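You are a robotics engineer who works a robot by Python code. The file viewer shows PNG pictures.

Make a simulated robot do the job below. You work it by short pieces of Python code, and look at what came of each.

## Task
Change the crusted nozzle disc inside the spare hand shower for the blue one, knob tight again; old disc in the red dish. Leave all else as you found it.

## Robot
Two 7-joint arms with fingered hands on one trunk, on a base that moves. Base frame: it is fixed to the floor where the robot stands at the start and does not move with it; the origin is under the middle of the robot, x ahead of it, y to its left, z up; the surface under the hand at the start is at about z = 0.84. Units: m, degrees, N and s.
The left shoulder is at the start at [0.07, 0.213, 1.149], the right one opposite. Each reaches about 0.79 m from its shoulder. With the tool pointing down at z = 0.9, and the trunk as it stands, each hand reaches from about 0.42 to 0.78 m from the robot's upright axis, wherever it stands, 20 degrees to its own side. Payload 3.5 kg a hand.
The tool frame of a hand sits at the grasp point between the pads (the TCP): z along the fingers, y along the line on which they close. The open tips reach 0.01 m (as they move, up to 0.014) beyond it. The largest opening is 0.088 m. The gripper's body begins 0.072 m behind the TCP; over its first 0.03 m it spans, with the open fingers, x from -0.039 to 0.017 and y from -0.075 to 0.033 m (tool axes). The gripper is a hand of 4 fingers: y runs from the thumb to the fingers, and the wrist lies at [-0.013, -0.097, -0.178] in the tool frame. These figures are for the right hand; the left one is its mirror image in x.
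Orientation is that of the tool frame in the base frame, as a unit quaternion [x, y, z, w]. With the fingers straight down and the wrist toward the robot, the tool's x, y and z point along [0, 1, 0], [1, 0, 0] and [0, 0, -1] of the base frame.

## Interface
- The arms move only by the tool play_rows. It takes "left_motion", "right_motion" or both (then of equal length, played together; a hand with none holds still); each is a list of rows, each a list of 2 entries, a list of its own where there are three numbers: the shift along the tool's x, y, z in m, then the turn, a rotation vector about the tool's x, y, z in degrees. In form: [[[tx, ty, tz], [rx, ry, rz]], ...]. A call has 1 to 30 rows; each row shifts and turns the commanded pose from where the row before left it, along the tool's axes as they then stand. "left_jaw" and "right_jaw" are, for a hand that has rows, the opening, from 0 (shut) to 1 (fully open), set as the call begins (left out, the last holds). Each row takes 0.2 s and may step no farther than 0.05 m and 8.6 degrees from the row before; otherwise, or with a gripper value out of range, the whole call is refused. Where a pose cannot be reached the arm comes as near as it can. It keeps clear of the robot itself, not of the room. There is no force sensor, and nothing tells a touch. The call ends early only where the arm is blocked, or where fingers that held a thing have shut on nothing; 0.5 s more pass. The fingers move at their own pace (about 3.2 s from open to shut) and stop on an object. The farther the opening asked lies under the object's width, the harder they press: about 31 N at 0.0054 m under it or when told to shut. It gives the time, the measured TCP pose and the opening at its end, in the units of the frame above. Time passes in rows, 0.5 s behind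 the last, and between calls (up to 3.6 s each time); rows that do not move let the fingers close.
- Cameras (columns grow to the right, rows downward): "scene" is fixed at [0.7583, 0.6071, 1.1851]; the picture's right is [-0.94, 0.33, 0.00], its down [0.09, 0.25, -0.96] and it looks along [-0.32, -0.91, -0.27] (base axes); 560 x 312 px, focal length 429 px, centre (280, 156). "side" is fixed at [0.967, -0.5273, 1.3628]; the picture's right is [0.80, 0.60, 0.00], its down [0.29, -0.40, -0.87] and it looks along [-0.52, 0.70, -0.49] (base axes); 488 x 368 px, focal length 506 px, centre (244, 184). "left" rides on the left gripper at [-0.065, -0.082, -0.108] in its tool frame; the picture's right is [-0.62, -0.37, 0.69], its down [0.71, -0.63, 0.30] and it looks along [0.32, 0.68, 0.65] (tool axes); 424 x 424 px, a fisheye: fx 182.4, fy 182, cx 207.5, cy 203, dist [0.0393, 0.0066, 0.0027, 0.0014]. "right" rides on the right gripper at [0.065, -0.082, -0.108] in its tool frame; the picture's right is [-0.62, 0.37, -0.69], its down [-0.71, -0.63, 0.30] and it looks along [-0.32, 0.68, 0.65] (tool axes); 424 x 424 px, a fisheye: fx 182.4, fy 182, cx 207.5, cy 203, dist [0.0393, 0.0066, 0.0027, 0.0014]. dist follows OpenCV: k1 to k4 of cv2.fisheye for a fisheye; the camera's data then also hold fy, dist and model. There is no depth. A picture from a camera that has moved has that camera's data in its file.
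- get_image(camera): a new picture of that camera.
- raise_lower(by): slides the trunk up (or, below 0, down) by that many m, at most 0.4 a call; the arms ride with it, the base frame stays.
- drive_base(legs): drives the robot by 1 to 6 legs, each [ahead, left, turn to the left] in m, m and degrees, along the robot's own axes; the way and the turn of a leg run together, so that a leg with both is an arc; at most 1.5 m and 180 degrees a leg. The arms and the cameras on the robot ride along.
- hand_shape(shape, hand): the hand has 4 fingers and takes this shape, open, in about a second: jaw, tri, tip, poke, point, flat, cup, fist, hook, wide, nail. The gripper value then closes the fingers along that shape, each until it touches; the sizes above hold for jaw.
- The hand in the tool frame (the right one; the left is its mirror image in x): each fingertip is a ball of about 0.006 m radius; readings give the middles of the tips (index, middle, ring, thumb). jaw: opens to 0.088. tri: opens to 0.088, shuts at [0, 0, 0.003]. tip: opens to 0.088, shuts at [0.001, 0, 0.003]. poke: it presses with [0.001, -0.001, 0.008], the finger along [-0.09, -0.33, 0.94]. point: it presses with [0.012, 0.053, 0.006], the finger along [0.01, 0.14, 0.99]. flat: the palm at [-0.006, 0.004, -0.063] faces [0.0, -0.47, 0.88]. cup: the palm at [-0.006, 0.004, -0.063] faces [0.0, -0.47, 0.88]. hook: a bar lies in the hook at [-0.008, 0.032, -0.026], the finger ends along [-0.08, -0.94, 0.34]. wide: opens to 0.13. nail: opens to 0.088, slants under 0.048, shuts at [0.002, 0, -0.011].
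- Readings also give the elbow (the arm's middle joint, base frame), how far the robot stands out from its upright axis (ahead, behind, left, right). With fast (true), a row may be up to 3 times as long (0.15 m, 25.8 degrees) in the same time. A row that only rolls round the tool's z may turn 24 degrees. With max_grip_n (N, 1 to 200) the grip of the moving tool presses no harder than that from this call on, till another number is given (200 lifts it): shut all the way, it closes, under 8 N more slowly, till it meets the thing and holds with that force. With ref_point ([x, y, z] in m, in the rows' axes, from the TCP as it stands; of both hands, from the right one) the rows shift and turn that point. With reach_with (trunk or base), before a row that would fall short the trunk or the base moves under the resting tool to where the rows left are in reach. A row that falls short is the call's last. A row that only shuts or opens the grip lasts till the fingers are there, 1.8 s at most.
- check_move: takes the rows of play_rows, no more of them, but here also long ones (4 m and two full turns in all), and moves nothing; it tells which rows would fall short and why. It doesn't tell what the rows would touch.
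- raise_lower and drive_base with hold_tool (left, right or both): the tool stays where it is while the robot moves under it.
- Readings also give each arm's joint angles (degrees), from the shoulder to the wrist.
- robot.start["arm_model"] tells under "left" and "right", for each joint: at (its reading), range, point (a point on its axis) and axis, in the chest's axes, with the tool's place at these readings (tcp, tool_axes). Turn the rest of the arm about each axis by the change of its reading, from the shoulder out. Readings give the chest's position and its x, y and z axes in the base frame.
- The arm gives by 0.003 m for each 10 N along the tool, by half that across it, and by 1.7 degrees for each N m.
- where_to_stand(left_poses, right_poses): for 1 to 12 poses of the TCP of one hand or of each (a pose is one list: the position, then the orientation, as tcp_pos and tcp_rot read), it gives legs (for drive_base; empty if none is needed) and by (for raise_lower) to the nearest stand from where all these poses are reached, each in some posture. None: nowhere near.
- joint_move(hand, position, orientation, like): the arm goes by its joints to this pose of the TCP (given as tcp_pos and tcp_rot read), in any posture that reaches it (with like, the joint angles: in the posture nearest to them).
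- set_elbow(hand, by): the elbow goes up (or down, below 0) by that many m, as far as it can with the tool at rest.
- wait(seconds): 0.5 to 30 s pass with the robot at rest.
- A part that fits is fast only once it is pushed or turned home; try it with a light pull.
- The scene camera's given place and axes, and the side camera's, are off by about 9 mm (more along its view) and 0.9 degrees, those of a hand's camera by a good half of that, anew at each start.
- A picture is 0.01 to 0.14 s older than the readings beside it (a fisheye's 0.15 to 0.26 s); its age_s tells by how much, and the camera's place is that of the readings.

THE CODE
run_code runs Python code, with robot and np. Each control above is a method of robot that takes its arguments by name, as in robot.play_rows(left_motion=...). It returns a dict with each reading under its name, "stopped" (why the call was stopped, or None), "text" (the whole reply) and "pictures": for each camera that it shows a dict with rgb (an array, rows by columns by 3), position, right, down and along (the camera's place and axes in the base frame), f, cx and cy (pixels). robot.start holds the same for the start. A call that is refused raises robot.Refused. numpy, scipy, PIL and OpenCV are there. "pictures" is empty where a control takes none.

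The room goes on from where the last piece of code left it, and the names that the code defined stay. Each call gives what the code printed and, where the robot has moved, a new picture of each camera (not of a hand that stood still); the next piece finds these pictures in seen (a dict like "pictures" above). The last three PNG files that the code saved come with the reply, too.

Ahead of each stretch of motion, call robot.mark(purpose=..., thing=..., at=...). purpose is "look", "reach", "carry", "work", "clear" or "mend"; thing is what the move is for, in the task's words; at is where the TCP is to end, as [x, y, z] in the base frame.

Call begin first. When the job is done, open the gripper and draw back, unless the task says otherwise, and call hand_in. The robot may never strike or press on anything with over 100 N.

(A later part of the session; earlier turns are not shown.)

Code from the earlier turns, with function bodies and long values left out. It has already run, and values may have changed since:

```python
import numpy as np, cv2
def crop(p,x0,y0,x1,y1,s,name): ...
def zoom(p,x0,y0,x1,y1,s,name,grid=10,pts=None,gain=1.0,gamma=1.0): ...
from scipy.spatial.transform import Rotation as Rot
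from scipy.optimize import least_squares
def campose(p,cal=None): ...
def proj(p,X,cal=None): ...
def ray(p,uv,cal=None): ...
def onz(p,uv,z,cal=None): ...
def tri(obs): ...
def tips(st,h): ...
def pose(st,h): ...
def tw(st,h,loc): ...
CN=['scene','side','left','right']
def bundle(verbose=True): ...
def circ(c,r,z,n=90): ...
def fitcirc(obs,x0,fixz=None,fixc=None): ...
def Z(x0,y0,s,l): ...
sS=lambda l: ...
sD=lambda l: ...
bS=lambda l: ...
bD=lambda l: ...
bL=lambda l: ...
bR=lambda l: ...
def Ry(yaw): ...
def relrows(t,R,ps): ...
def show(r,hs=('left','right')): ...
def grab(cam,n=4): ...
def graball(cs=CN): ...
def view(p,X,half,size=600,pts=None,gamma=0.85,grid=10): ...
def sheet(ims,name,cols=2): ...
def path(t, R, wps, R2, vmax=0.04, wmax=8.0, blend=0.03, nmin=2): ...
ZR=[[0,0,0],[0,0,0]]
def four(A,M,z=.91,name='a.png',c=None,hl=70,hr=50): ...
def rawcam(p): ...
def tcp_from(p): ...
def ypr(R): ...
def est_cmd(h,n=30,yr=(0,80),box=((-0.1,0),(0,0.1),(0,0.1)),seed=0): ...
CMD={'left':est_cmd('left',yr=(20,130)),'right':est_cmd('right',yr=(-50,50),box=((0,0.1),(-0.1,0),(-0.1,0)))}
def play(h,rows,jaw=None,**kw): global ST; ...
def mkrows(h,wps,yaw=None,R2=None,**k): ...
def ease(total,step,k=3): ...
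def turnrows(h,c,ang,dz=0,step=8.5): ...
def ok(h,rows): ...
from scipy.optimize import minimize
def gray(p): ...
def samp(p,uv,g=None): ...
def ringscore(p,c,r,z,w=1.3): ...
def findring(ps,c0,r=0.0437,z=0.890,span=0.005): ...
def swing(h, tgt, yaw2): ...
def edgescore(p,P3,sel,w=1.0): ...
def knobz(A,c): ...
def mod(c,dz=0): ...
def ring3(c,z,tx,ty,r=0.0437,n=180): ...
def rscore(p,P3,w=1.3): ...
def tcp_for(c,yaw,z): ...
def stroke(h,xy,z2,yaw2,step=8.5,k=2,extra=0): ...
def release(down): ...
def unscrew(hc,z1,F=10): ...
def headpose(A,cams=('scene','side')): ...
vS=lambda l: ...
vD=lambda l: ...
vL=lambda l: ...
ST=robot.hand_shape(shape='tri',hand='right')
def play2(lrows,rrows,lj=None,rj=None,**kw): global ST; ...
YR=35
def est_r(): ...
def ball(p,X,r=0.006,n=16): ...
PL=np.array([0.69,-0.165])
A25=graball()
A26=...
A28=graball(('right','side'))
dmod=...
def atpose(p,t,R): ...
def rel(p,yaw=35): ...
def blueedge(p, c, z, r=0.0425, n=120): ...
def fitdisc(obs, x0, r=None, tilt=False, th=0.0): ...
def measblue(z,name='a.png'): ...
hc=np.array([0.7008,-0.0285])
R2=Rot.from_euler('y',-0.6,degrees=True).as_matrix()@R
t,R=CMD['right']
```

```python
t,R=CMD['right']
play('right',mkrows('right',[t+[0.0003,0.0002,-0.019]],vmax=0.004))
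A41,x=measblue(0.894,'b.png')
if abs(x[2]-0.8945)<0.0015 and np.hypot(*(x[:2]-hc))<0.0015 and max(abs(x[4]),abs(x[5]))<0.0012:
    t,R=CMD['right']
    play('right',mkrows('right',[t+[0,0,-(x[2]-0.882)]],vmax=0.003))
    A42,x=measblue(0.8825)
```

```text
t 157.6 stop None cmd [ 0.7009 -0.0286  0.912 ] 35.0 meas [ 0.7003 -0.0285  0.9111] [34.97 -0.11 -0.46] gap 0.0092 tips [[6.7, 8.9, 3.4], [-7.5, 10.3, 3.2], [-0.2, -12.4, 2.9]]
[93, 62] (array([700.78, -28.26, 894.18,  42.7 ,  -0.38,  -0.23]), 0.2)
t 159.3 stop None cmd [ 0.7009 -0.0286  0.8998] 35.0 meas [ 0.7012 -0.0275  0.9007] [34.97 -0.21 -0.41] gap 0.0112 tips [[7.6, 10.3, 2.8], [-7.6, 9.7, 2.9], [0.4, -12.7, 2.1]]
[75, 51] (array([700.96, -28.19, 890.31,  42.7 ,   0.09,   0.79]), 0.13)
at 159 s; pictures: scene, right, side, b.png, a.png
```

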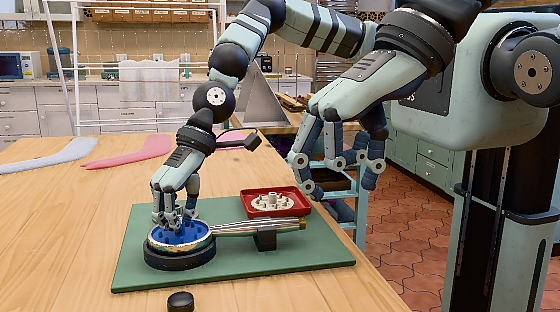

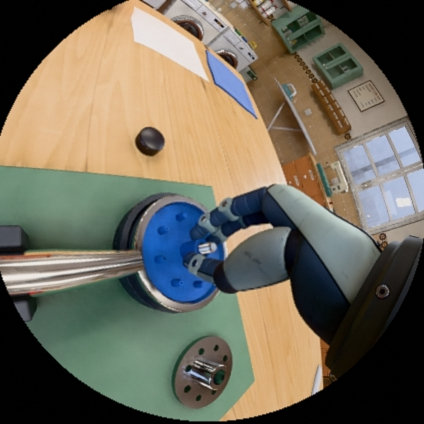

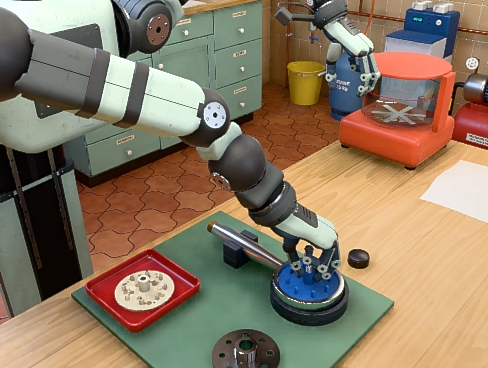

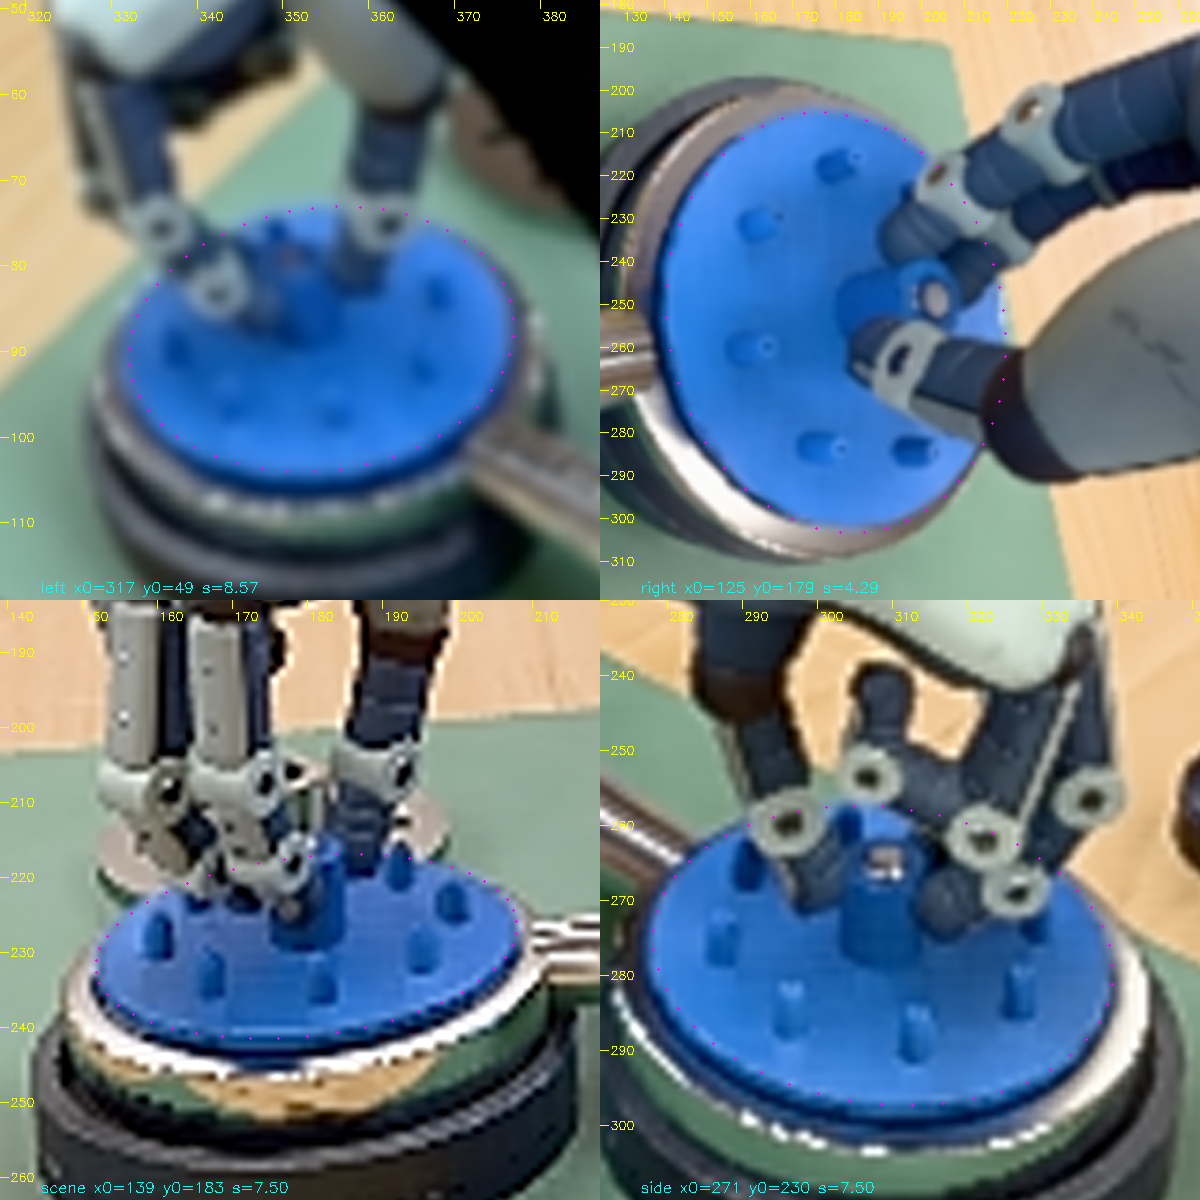

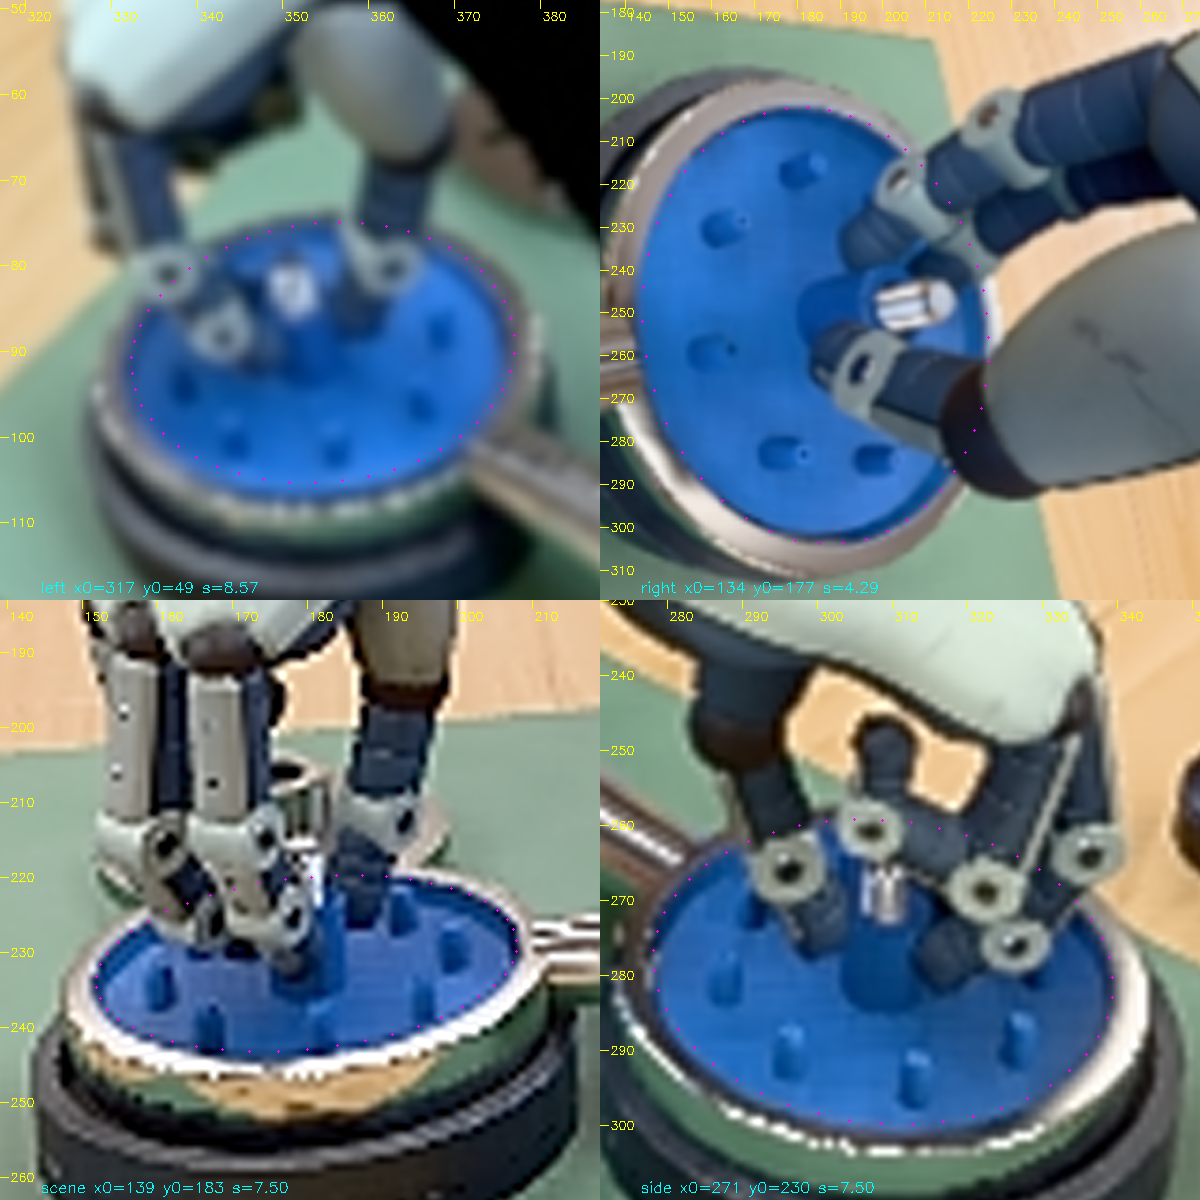

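```python
robot.mark(purpose='clear',thing='blue nozzle disc',at=[*hc,0.94])
play('right',[ZR],jaw=0.29)
t,R=CMD['right']
robot.mark(purpose='reach',thing='face plate of the hand shower',at=[*PL,0.871])
rows=mkrows('right',[(t[0],t[1],0.955),(0.6903,-0.1655,0.94),(0.6903,-0.1655,0.895)],yaw=YR,vmax=0.035,blend=0.025)
if ok('right',rows):
    play('right',rows,jaw=0.40)
    A43={c:grab(c,6) for c in CN}
    four(A43,np.vstack([dmod(hc,.8822),circ(hc,.003,.9164,8)]),z=0.895,hl=28,hr=40)
    def pmod(c,z,a0=38.5):
        a=np.radians(a0+45*np.arange(8))
        return np.vstack([circ(c,.043,z,48),circ(c,.0085,z+.017,14),np.c_[c[0]+.03*np.cos(a),c[1]+.03*np.sin(a),np.full(8,z)]])
    T=CMD['right'][0]+np.array(ST['right_fingertips'])[[0,1,3]]@CMD['right'][1].T
    sheet([view(A43[c],[*PL,.875],hf,pts=np.vstack([ball(A43[c],x) for x in T]+[pmod(PL,.8585)])) for c,hf in (('right',60),('scene',30),('side',45))],'b.png')
```

```text
t 160.7 stop None cmd [ 0.7009 -0.0286  0.8998] 35.0 meas [ 0.7011 -0.0272  0.9007] [34.97 -0.21 -0.41] gap 0.0261 tips [[7.9, 18.0, 3.8], [-8.0, 18.8, 4.2], [0.3, -19.0, 2.7]]
t 163.0 stop None cmd [ 0.6903 -0.1655  0.895 ] 35.0 meas [ 0.6908 -0.1656  0.8935] [35.08  0.1  -0.05] gap 0.0351 tips [[7.0, 23.3, 2.7], [-7.2, 22.6, 2.8], [0.6, -23.7, 2.5]]
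at 163 s; pictures: scene, right, side, a.png, b.png
```

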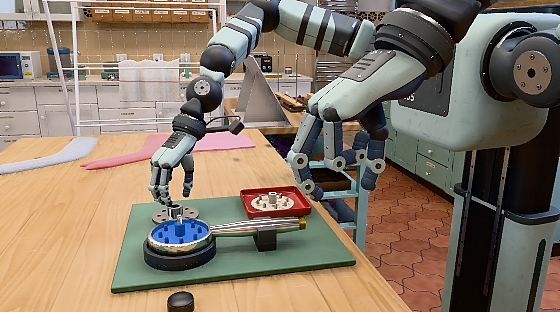

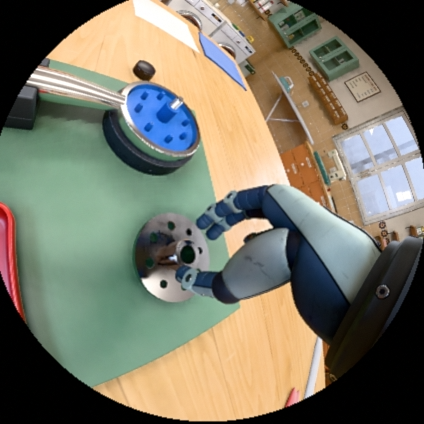

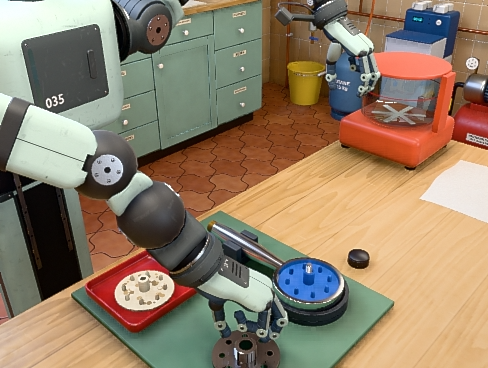

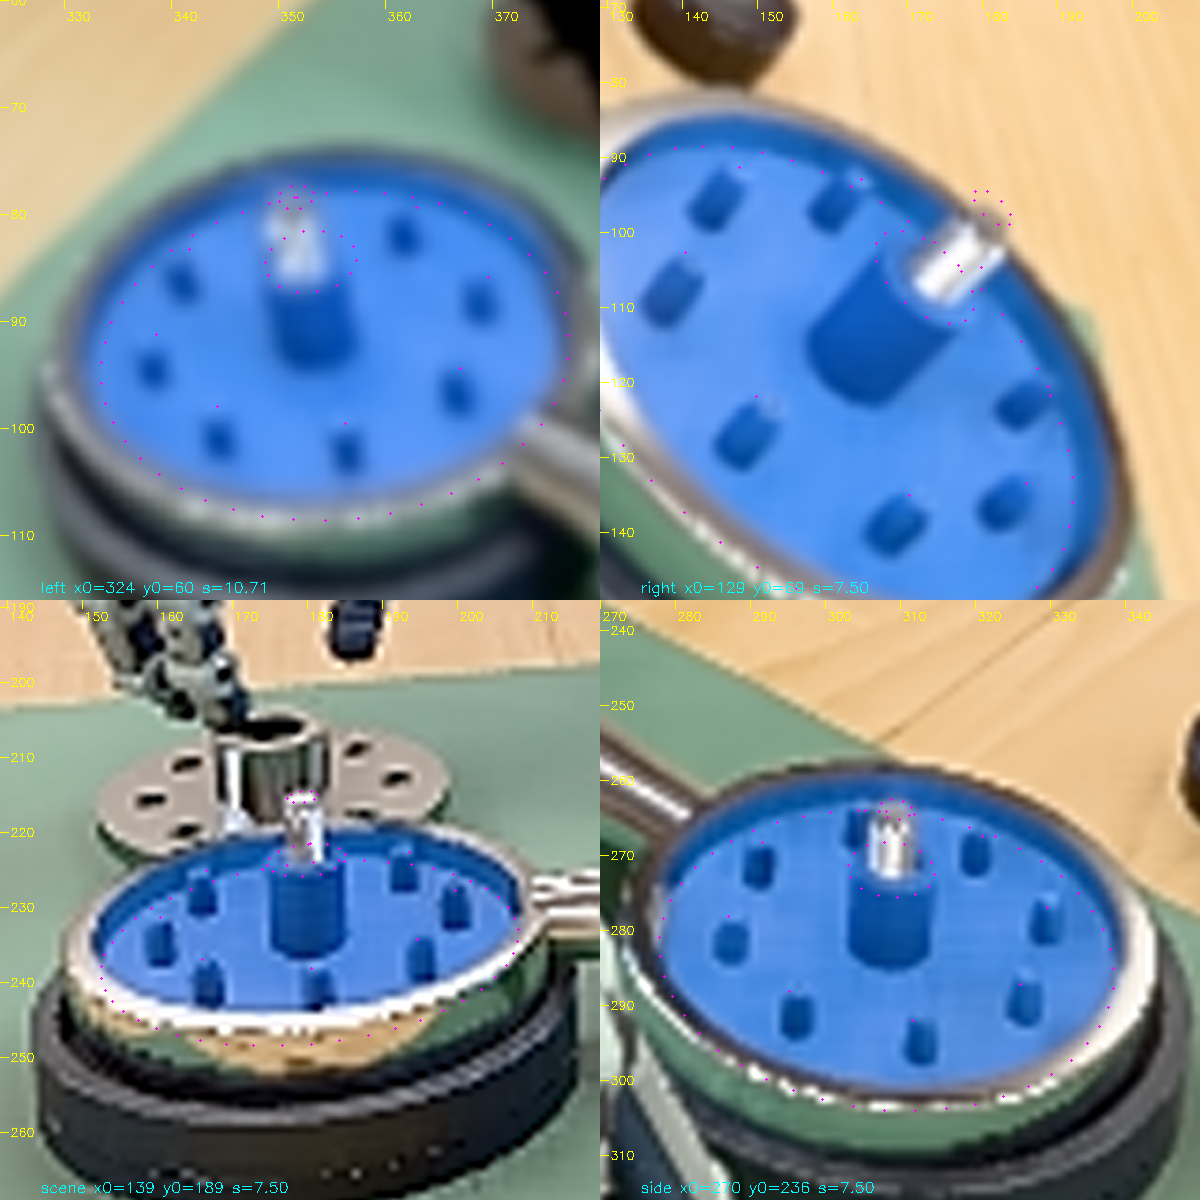

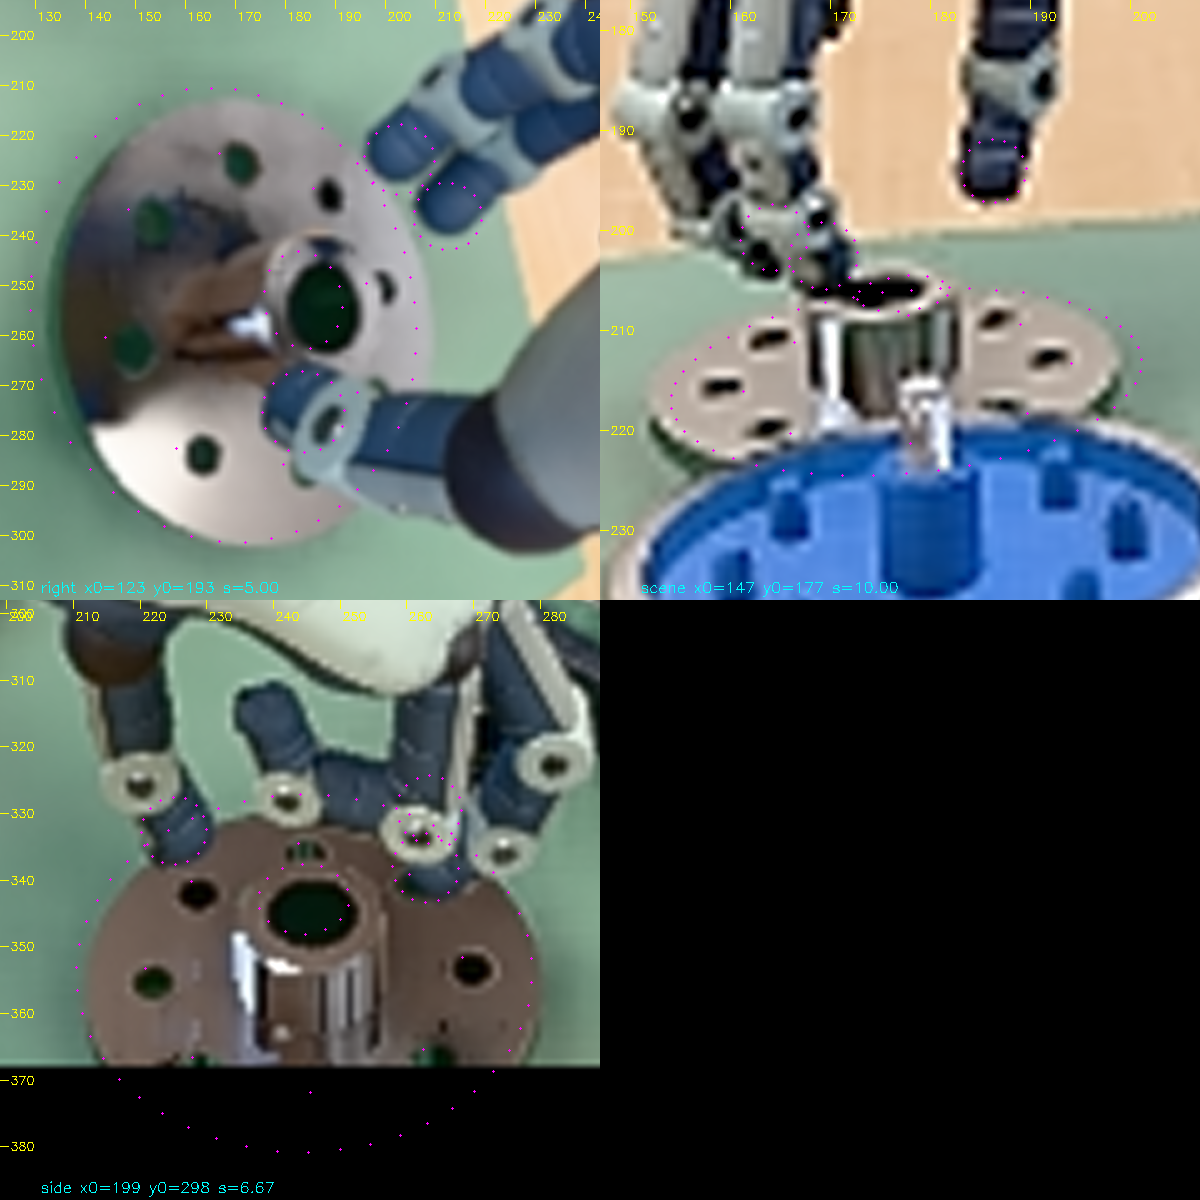

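```python
print(tri([(A43['scene'],(174.2,206.2)),(A43['side'],(245.8,344.9))]), 'rel',onz(rel(A43['right']),(187.8,254.4),0.876-0.895),'ref in hand',onz(rel(A26['right']),(205.0,251.4),0.004),onz(rel(A28['right']),(207.3,251.3),0.005))
def blobs(p,uvs,chan,rad=3.0):
    out=[]
    for u,v in uvs:
        for it in range(4):
            xs,ys=np.meshgrid(np.arange(int(u)-6,int(u)+7),np.arange(int(v)-6,int(v)+7)); xs=np.clip(xs,0,chan.shape[1]-1); ys=np.clip(ys,0,chan.shape[0]-1); g=chan[ys,xs]; d=np.hypot(xs+.5-u,ys+.5-v)
            bg=np.median(g[(d>rad)&(d<rad+2)]); w=np.clip(bg-g-0.25*(bg-g[d<rad].min()),0,None)*(d<rad+1.2)
            u,v=((xs+.5)*w).sum()/w.sum(),((ys+.5)*w).sum()/w.sum()
        out.append((u,v))
    return np.array(out)
def ring8(c,z,a0,r=.03,tx=0,ty=0):
    a=np.radians(a0+45*np.arange(8)); return np.c_[c[0]+r*np.cos(a),c[1]+r*np.sin(a),z+(tx*np.cos(a)+ty*np.sin(a))*r/.043]
def fit8(obs,c,z,a0=38.5,fixz=False,tilt=False):
    def f(x):
        P=ring8(x[:2],z if fixz else x[2],x[3]*1000,x[4],x[5]*tilt,x[6]*tilt); res=[]
        for p,uv in obs:
            a=proj(p,P); uv=np.array(uv); i=np.argmin(((uv[:,None]-a[None])**2).sum(2),1); res+=list((uv-a[i]).ravel())
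        return np.array(res)
    s=least_squares(f,[*c,z,a0/1000,.03,0,0],x_scale=0.001,loss='soft_l1',f_scale=0.4); return np.round(s.x*1000,2),round(float(np.std(s.fun)),2)
ob=[]
for c,idx in (('scene',[0,1,2,3,4,6,7]),('side',[0,1,3,4,5,6,7]),('left',[0,1,2,3,4,5,7]),('right',[0,2,3,4,5,6,7])):
    p=A43[c]; uv=blobs(p,proj(p,ring8(hc,.886,38.5))[idx],p['rgb'][...,2],rad={'left':2.2,'right':4.5}.get(c,3.2)); ob.append((p,uv)); print(c,fit8([ob[-1]],hc,.8855,fixz=True))
print('blue nozzles',fit8(ob[:2],hc,.886))
p=A43['side']; uv=blobs(p,Z(199,298-90,6.667,[(152,982),(198,893),(472,969),(306,851)]),p['rgb'][...,0],3.2); o1=(p,uv)
p=A43['scene']; uv=blobs(p,Z(147-60,177,10,[(722,386),(768,338),(995,318),(1048,357),(768,427)]),p['rgb'][...,0],2); o2=(p,uv)
print('plate',fit8([o1,o2],PL,.859))
p=rel(A43['right']); uv=blobs(p,Z(123,193,5,[(241,164),(330,195),(154,222),(134,350),(203,455)]),p['rgb'][...,0],4.3); print(fit8([(p,uv)],(0.003,0),-0.036,fixz=True))
```

```text
[ 0.6946 -0.1673  0.8759] rel [[ 0.0025 -0.0028 -0.019 ]] ref in hand [[ 0.0014 -0.0027  0.004 ]] [[ 0.0029 -0.0032  0.005 ]]
scene (array([700.64, -30.31, 909.74,  41.16,  30.74,   0.  ,   0.  ]), 0.6)
side (array([700.85, -27.53, 872.58,  40.94,  29.94,   0.  ,   0.  ]), 0.13)
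left (array([701.98, -26.54, 892.12,  41.38,  30.22,   0.  ,   0.  ]), 0.15)
right (array([702.05, -29.1 , 877.79,  41.07,  30.3 ,   0.  ,   0.  ]), 2.74)
blue nozzles (array([701.03, -28.22, 886.22,  41.18,  30.13,   0.  ,   0.  ]), 0.51)
plate (array([ 693.67, -166.77,  859.03,   39.57,   29.97,    0.  ,    0.  ]), 0.69)
(array([  3.28,  -3.25, -34.15,  39.02,  29.72,   0.  ,   0.  ]), 0.55)
at 163 s; pictures: none, as the robot has not moved
```

```python
play('right',mkrows('right',[(0.6935,-0.1675,0.888),(0.6935,-0.1675,0.8722)],yaw=YR,vmax=0.009,blend=0.004))
play('right',[ZR],jaw=0.0,max_grip_n=10)
A44=graball(('right','scene','side'))
def holes_rel(p,yaw=35,c=(0,0),z=-0.0135,a0=39.3,idx=(1,2,3,5)):
    q=rel(p,yaw); P=ring8(c,z,a0); uv=blobs(q,proj(q,P)[list(idx)],p['rgb'][...,0],4.5); return fit8([(q,uv)],c,z,a0,fixz=True),uv
sheet([view(A44[c],[.694,-.167,.865],hf) for c,hf in (('right',60),('side',45))],'b.png')
```

```text
t 164.1 stop None cmd [ 0.6935 -0.1675  0.8722] 35.0 meas [ 0.6908 -0.1688  0.8715] [35.08  0.05  0.1 ] gap 0.0351 tips [[7.0, 23.3, 2.7], [-7.2, 22.6, 2.8], [0.6, -23.7, 2.5]]
t 165.8 stop None cmd [ 0.6935 -0.1675  0.8722] 35.0 meas [ 0.6907 -0.1688  0.8719] [35.08  0.05  0.1 ] gap 0.021 tips [[6.8, 15.3, 3.0], [-6.3, 14.6, 2.8], [-0.6, -19.0, 2.2]]
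at 166 s; pictures: scene, right, side, b.png
```

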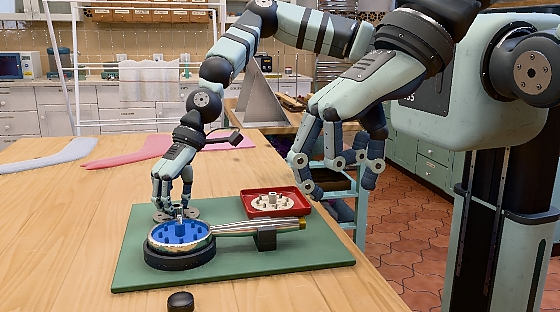

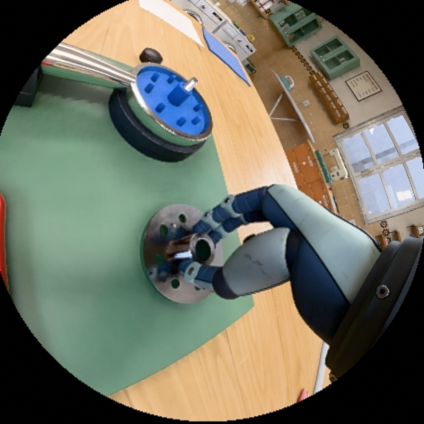

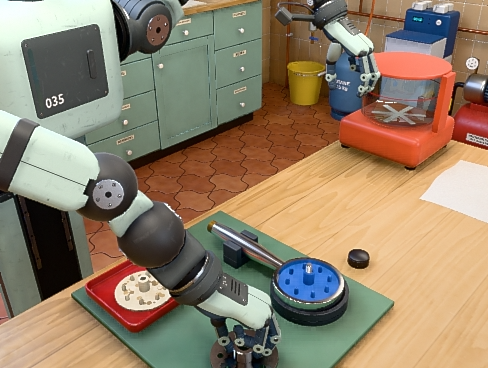

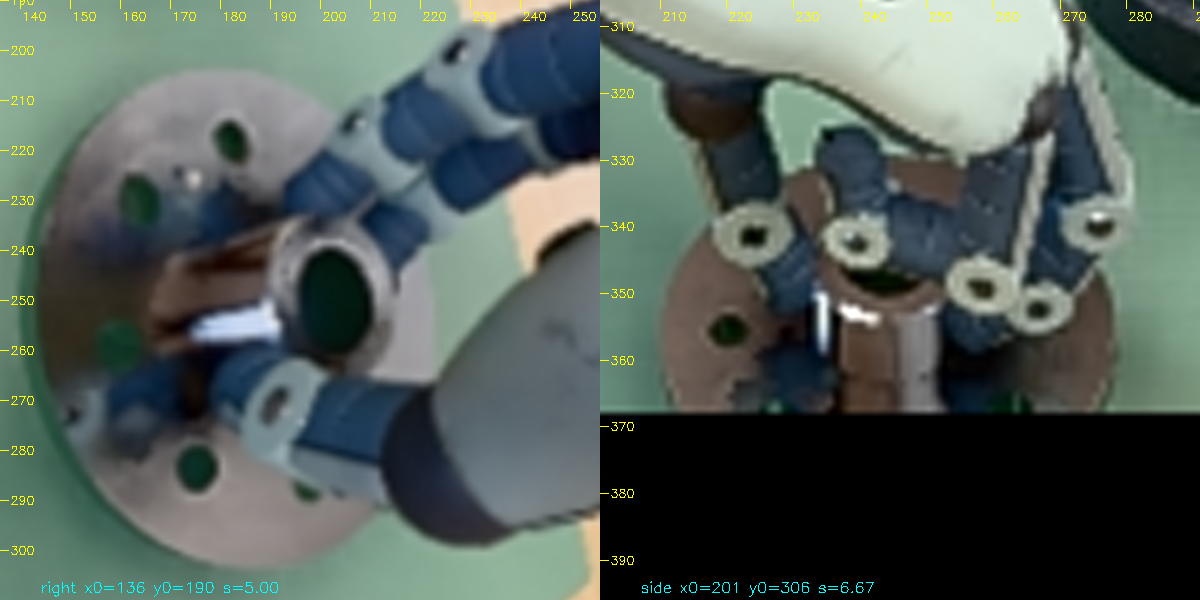

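```python
hc=np.array([0.7010,-0.0282])
robot.mark(purpose='carry',thing='face plate of the hand shower',at=[*hc,0.903])
rows=mkrows('right',[(0.6935,-0.1675,0.955),(0.7012,-0.0278,0.965),(0.7012,-0.0278,0.942)],yaw=36.8,vmax=0.028,blend=0.03)+[[[0,0,d],[0,0,0]] for d in (0.004,0.004,0.004,0.002)]
if ok('right',rows):
    play('right',rows)
    A45={c:grab(c,6) for c in CN}
    four(A45,pmod(hc,0.9145,41.1),z=0.91,hl=32,hr=65)
```

```text
t 169.3 stop None cmd [ 0.7012 -0.0278  0.928 ] 36.8 meas [ 0.7006 -0.0266  0.9272] [36.87 -0.1  -0.21] gap 0.0196 tips [[6.8, 14.2, 2.6], [-8.2, 15.3, 2.4], [0.9, -18.1, 2.1]]
at 169 s; pictures: scene, right, side, a.png
```

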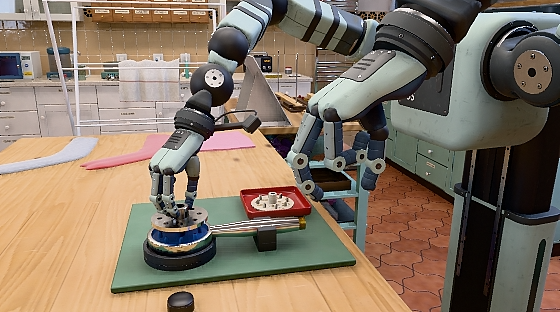

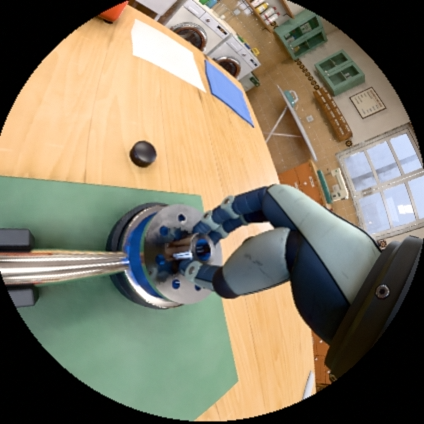

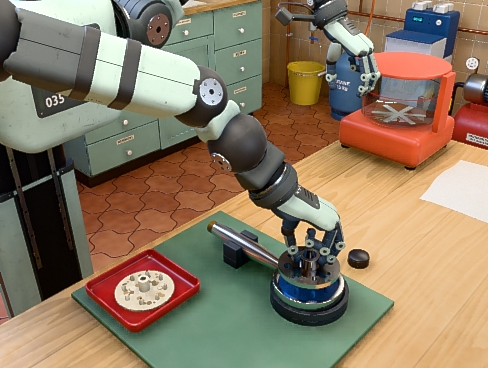

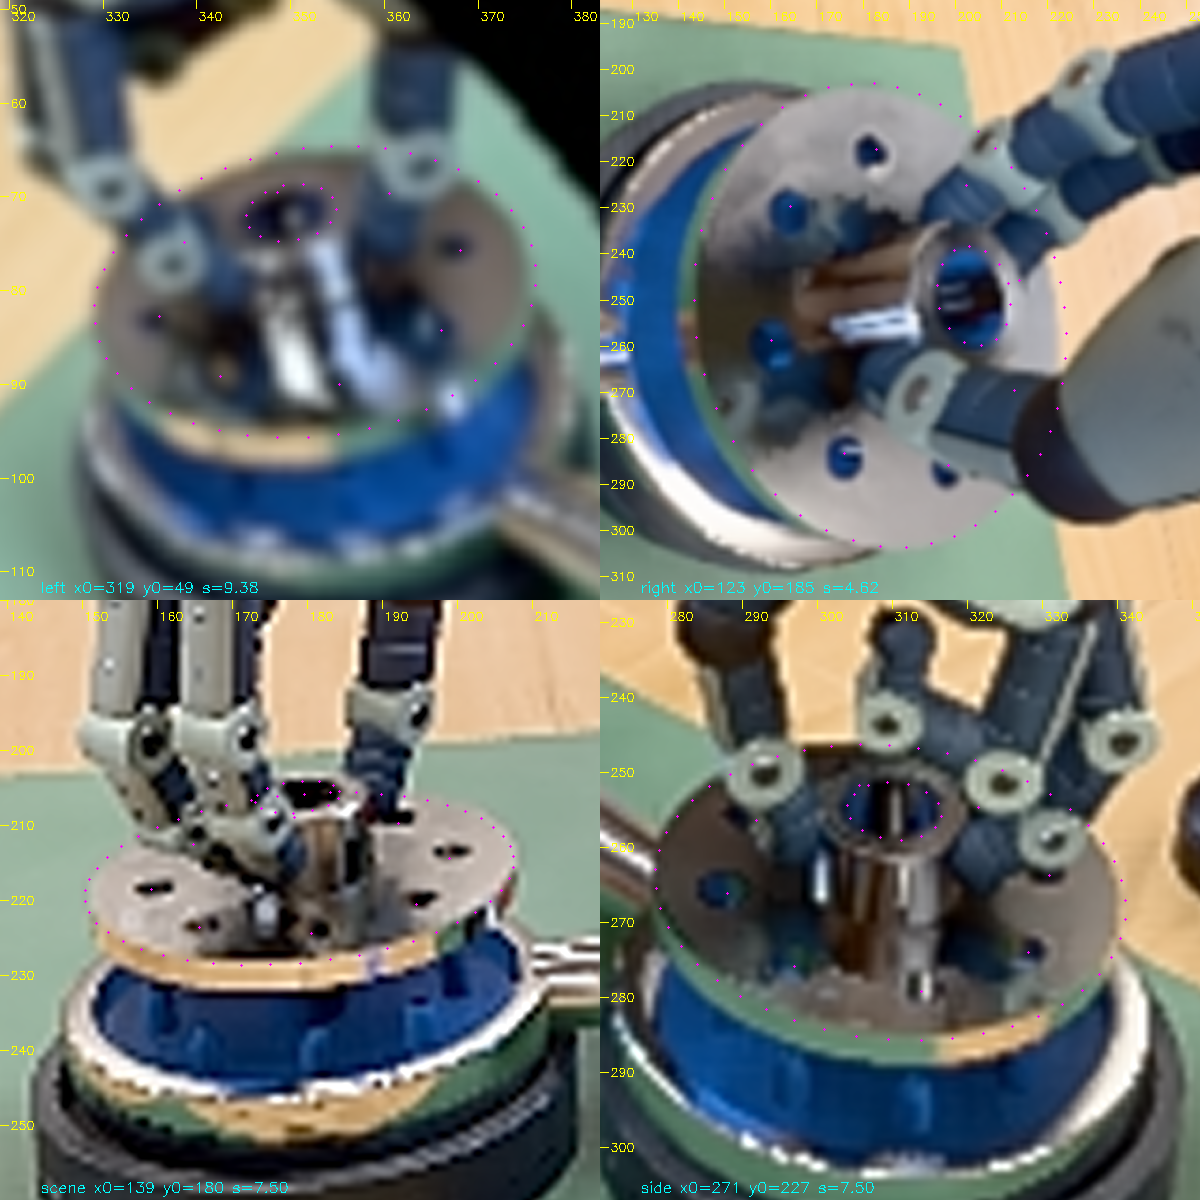

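```python
def cedge(p,P3,w=0.9,sel=None):
    a=proj(p,P3); t=np.roll(a,-1,0)-np.roll(a,1,0); t/=np.linalg.norm(t,axis=1)[:,None]; n=np.c_[t[:,1],-t[:,0]]
    if 'lg' not in p: p['lg']=np.log(np.asarray(p['rgb'],np.float32)+25)
    d=np.array([samp(p,a+w*n,p['lg'][...,k])-samp(p,a-w*n,p['lg'][...,k]) for k in range(3)])
    m=d.mean(0); v=np.sqrt(0.3*m**2+4*((d-m)**2).mean(0)); return np.tanh(v/0.5).mean()
def fitplate(A,c,z,cams=('scene','side')):
    f=lambda x:-sum(cedge(A[k],ring3(x[:2]/1000,x[2]/1000,x[3]/1000,x[4]/1000,x[5]/1000,240)) for k in cams)
    rg=np.random.default_rng(0); out=[]
    for i in range(8):
        x0=np.r_[np.array(c)*1000,z*1000,0,0,42.8]+rg.normal(size=6)*0.4*(i>0)
        s=minimize(f,x0,method='Nelder-Mead',options={'initial_simplex':np.vstack([x0,x0+np.eye(6)*0.5]),'xatol':0.02,'fatol':1e-5}); out.append((s.fun,s.x))
    out.sort(key=lambda o:o[0]); return np.round(out[0][1],2),round(-out[0][0],3)
print('ref A25',fitplate(A25,hc,.901))
fp=fitplate(A45,hc,.915); print('now',fp); x=fp[0]/1000
p=A45['scene']; o1=(p,blobs(p,Z(139,100,7.5,[(153,887),(451,850),(422,898),(200,925)]),p['rgb'][...,0],2))
p=A45['side']; o2=(p,blobs(p,Z(191,147,7.5,[(717,888),(1033,949)]),p['rgb'][...,0],2.6))
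print('holes',fit8([o1,o2],hc,.915,41),fit8([o1],hc,x[2],41,fixz=True))
print('in hand',holes_rel(A45['right'],36.8,a0=41)[0],'old seated',holes_rel(A26['right'],35)[0],holes_rel(A44['right'],35)[0])
q=rel(A42['right']); uv=Z(134-140,177,4.286,[(742,220),(732,350),(803,454)]); print('blue tips in hand',fit8([(q,uv)],(0,0),-0.007,41,fixz=True))
sheet([view(A45[c],[*hc,.912],35,pts=np.vstack([ring3(x[:2],x[2],x[3],x[4],x[5],60),ring8(x[:2],x[2],41.1,tx=x[3],ty=x[4])])) for c in ('scene','side')],'a.png')
```

```text
ref A25 (array([701.96, -30.97, 899.8 ,  -0.09,   0.33,  42.7 ]), np.float64(0.874))
now (array([700.53, -29.13, 915.4 ,  -0.14,  -1.16,  42.76]), np.float64(0.928))
holes (array([699.21, -29.87, 913.78,  38.85,  28.79,   0.  ,   0.  ]), 0.62) (array([700.48, -26.95, 899.73,  42.73,  29.61,   0.  ,   0.  ]), 0.33)
in hand (array([ 0.91, -1.65, -1.83, 41.43, 30.1 ,  0.  ,  0.  ]), 0.47) old seated (array([ 2.55, -3.05,  7.21, 39.05, 29.48,  0.  ,  0.  ]), 0.19) (array([  1.25,  -1.86, -12.32,  38.99,  30.1 ,   0.  ,   0.  ]), 0.32)
blue tips in hand (array([  1.28,   0.24, -23.22,  41.69,  29.99,   0.  ,   0.  ]), 0.18)
at 169 s; pictures: a.png
```

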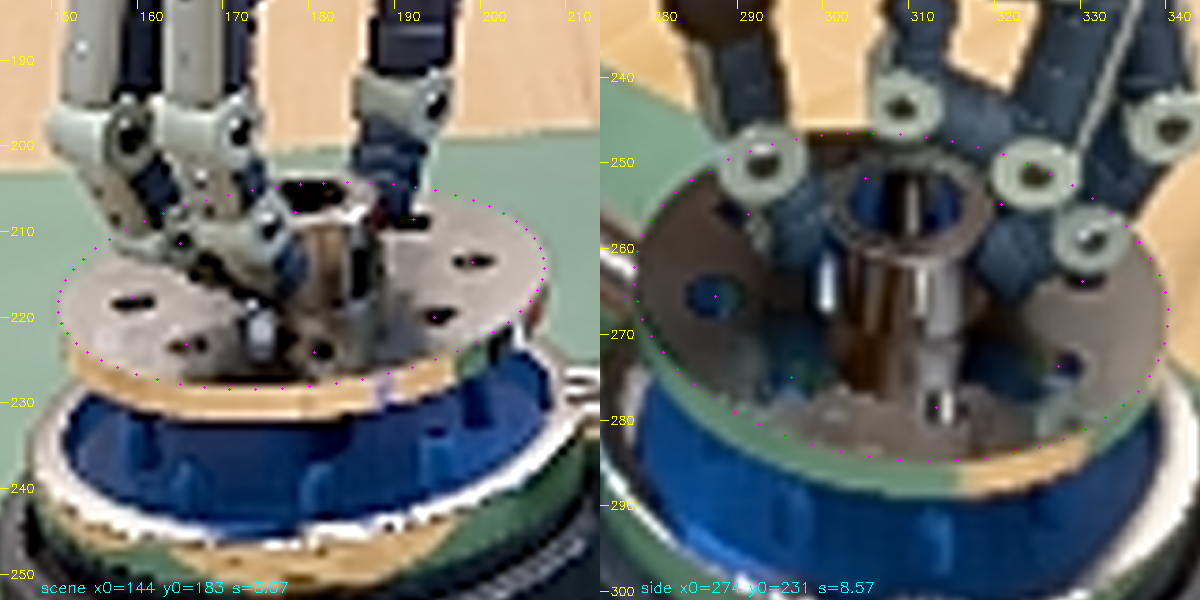

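```python
def fit_inhand(p,c=(0.001,-0.002),z=-0.0135,yaw=35):
    q=rel(p,yaw)
    def geo(x):
        x=x/1000; n=np.array([-x[3]/.043,-x[4]/.043,1]); top=x[:3]+0.017*n
        Hs=ring8(x[:2],x[2],x[5]*1000,.03,x[3],x[4])
        return [ring3(x[:2],x[2],x[3],x[4],.0428,200),ring3(top[:2],top[2],x[3]*.0088/.043,x[4]*.0088/.043,.0088,40)]+[ring3(Hs[i,:2],Hs[i,2],0,0,.0039,20) for i in (1,2,3,4)]
    f=lambda x:-sum(w*cedge(q,P) for w,P in zip([2,.7,.15,.15,.15,.15],geo(x)))
    rg=np.random.default_rng(0); out=[]
    for i in range(6):
        x0=np.r_[np.array(c)*1000,z*1000,0,0,yaw+4.2]+rg.normal(size=6)*0.5*(i>0)
        s=minimize(f,x0,method='Nelder-Mead',options={'initial_simplex':np.vstack([x0,x0+np.eye(6)*0.6]),'xatol':0.02,'fatol':1e-5}); out.append((s.fun,s.x))
    out.sort(key=lambda o:o[0]); print(np.round(out[0][1],2),round(-out[0][0],3),'|',np.round(out[1][1],2))
    return view(q,[0,0,z],60,pts=np.vstack([g[::3] for g in geo(out[0][1])]))
sheet([fit_inhand(A28['right'],(.003,-.003),-.0125),fit_inhand(A26['right'],(.0025,-.003)),fit_inhand(A44['right']),fit_inhand(A45['right'],yaw=36.8)],'a.png')
```

```text
[  3.85  -3.1  -13.21  -1.14   1.    38.72] 1.427 | [  3.85  -3.1  -13.2   -1.14   1.01  38.71]
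[  3.56  -2.96 -15.26  -1.05   0.54  38.69] 1.45 | [  3.55  -2.96 -15.26  -1.06   0.53  38.69]
[  0.57  -1.12 -14.15  -1.74   1.06  39.07] 1.381 | [  0.82  -1.18 -14.05  -0.95   0.87  39.21]
[  0.6   -1.22 -13.93  -1.75  -0.19  41.17] 1.493 | [  0.59  -1.22 -13.92  -1.76  -0.2   41.19]
at 169 s; pictures: a.png
```

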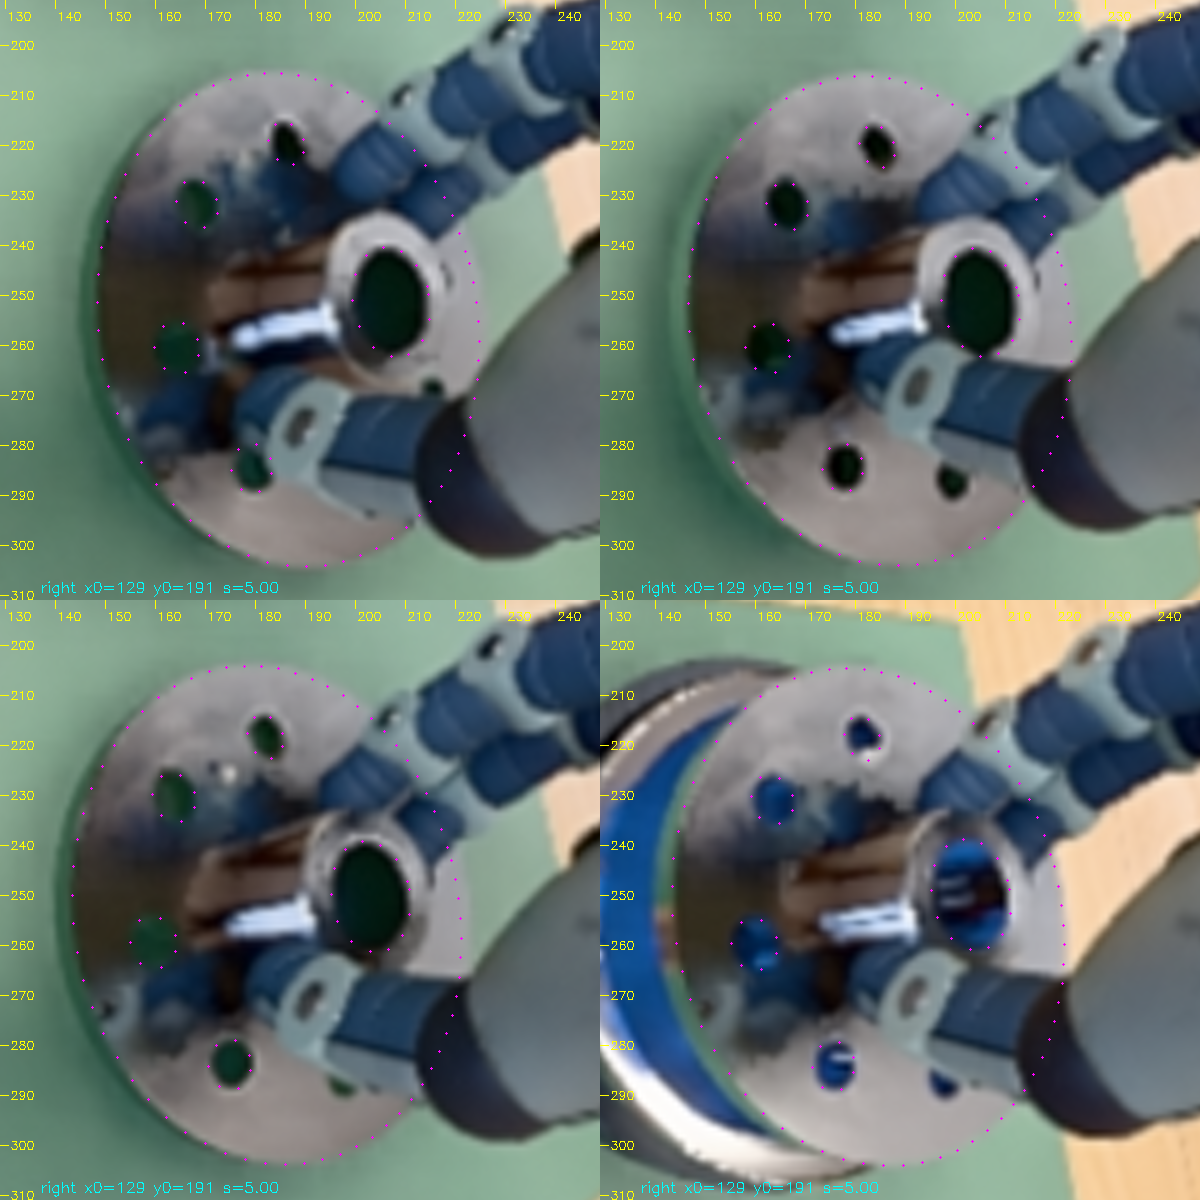

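```python
def measplate(z,name='a.png'):
    A={c:grab(c,5) for c in CN}; fp=fitplate(A,hc,z); print('plate',fp); x=fp[0]/1000
    fit_inhand(A['right'],yaw=36.8)
    four(A,pmod(hc,x[2],41.1),z=0.905,hl=32,hr=65,name=name); return A,x
t,R=CMD['right']; R2=Rot.from_rotvec([1.6,-0.4,0],degrees=True).as_matrix()@R
play('right',mkrows('right',[t+[0.0003,0.0002,-0.004]],R2=R2,nmin=3))
A46,x=measplate(0.9113)
```

```text
t 170.3 stop None cmd [ 0.7015 -0.0276  0.924 ] 36.79 meas [ 0.7009 -0.0277  0.9237] [36.86 -1.18  0.97] gap 0.018 tips [[6.8, 14.2, 2.6], [-6.4, 14.0, 3.3], [-1.0, -17.6, 3.1]]
plate (array([700.6 , -28.45, 911.08,   0.62,   0.32,  42.83]), np.float64(0.87))
[  0.71  -1.42 -14.63  -1.25   1.08  42.34] 1.409 | [  0.71  -1.42 -14.64  -1.25   1.09  42.35]
at 170 s; pictures: scene, right, side, a.png
```

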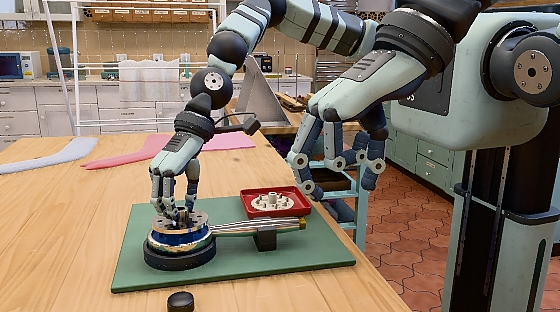

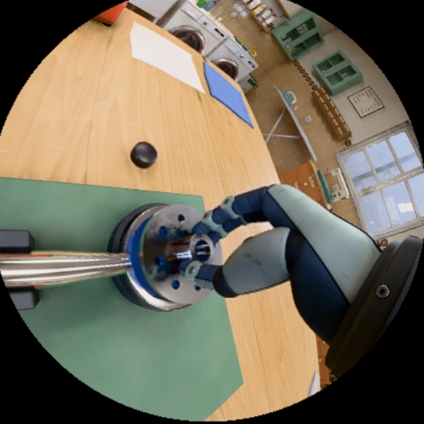

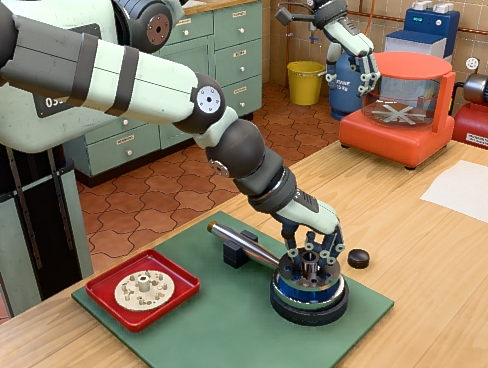

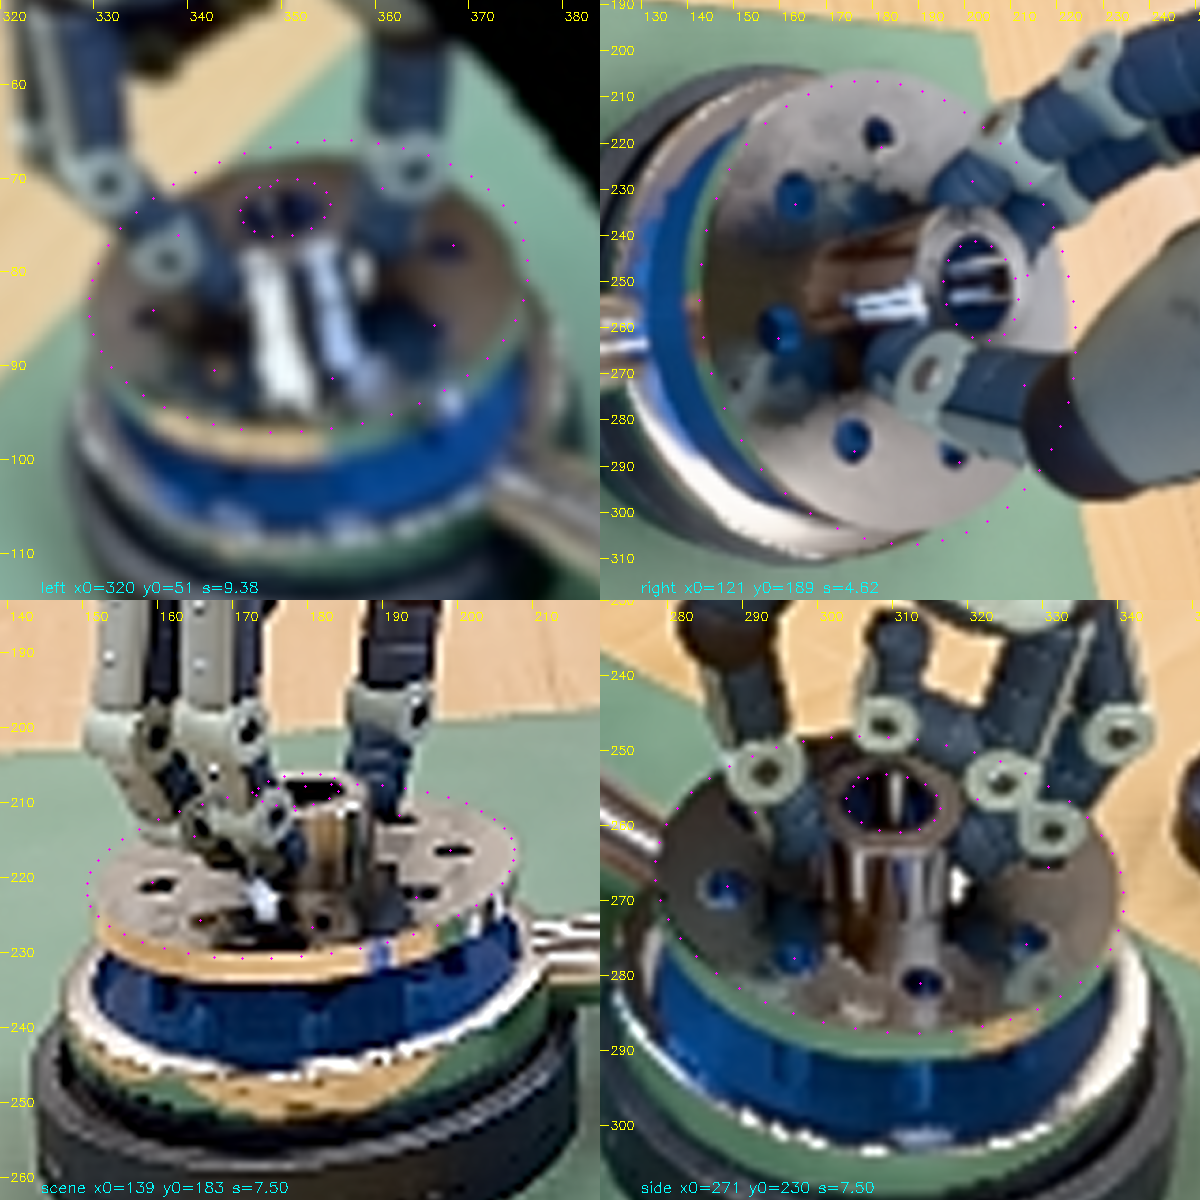

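```python
t,R=CMD['right']; R2=Rot.from_rotvec([-0.6,0.3,-0.4],degrees=True).as_matrix()@R
play('right',mkrows('right',[t+[0.0003,0.0001,-0.009]],R2=R2,vmax=0.002))
A47,x=measplate(0.9022)
```

```text
t 171.9 stop None cmd [ 0.7018 -0.0275  0.915 ] 36.39 meas [ 0.7005 -0.0279  0.916 ] [36.51 -0.51  0.77] gap 0.018 tips [[6.8, 14.2, 2.6], [-6.4, 14.0, 3.3], [-1.0, -17.6, 3.1]]
plate (array([700.42, -28.19, 902.83,  -0.28,   0.44,  42.93]), np.float64(0.85))
[  0.38  -1.32 -14.21  -1.37   1.16  42.36] 1.467 | [  0.39  -1.32 -14.22  -1.38   1.15  42.36]
at 172 s; pictures: scene, right, side, a.png
```

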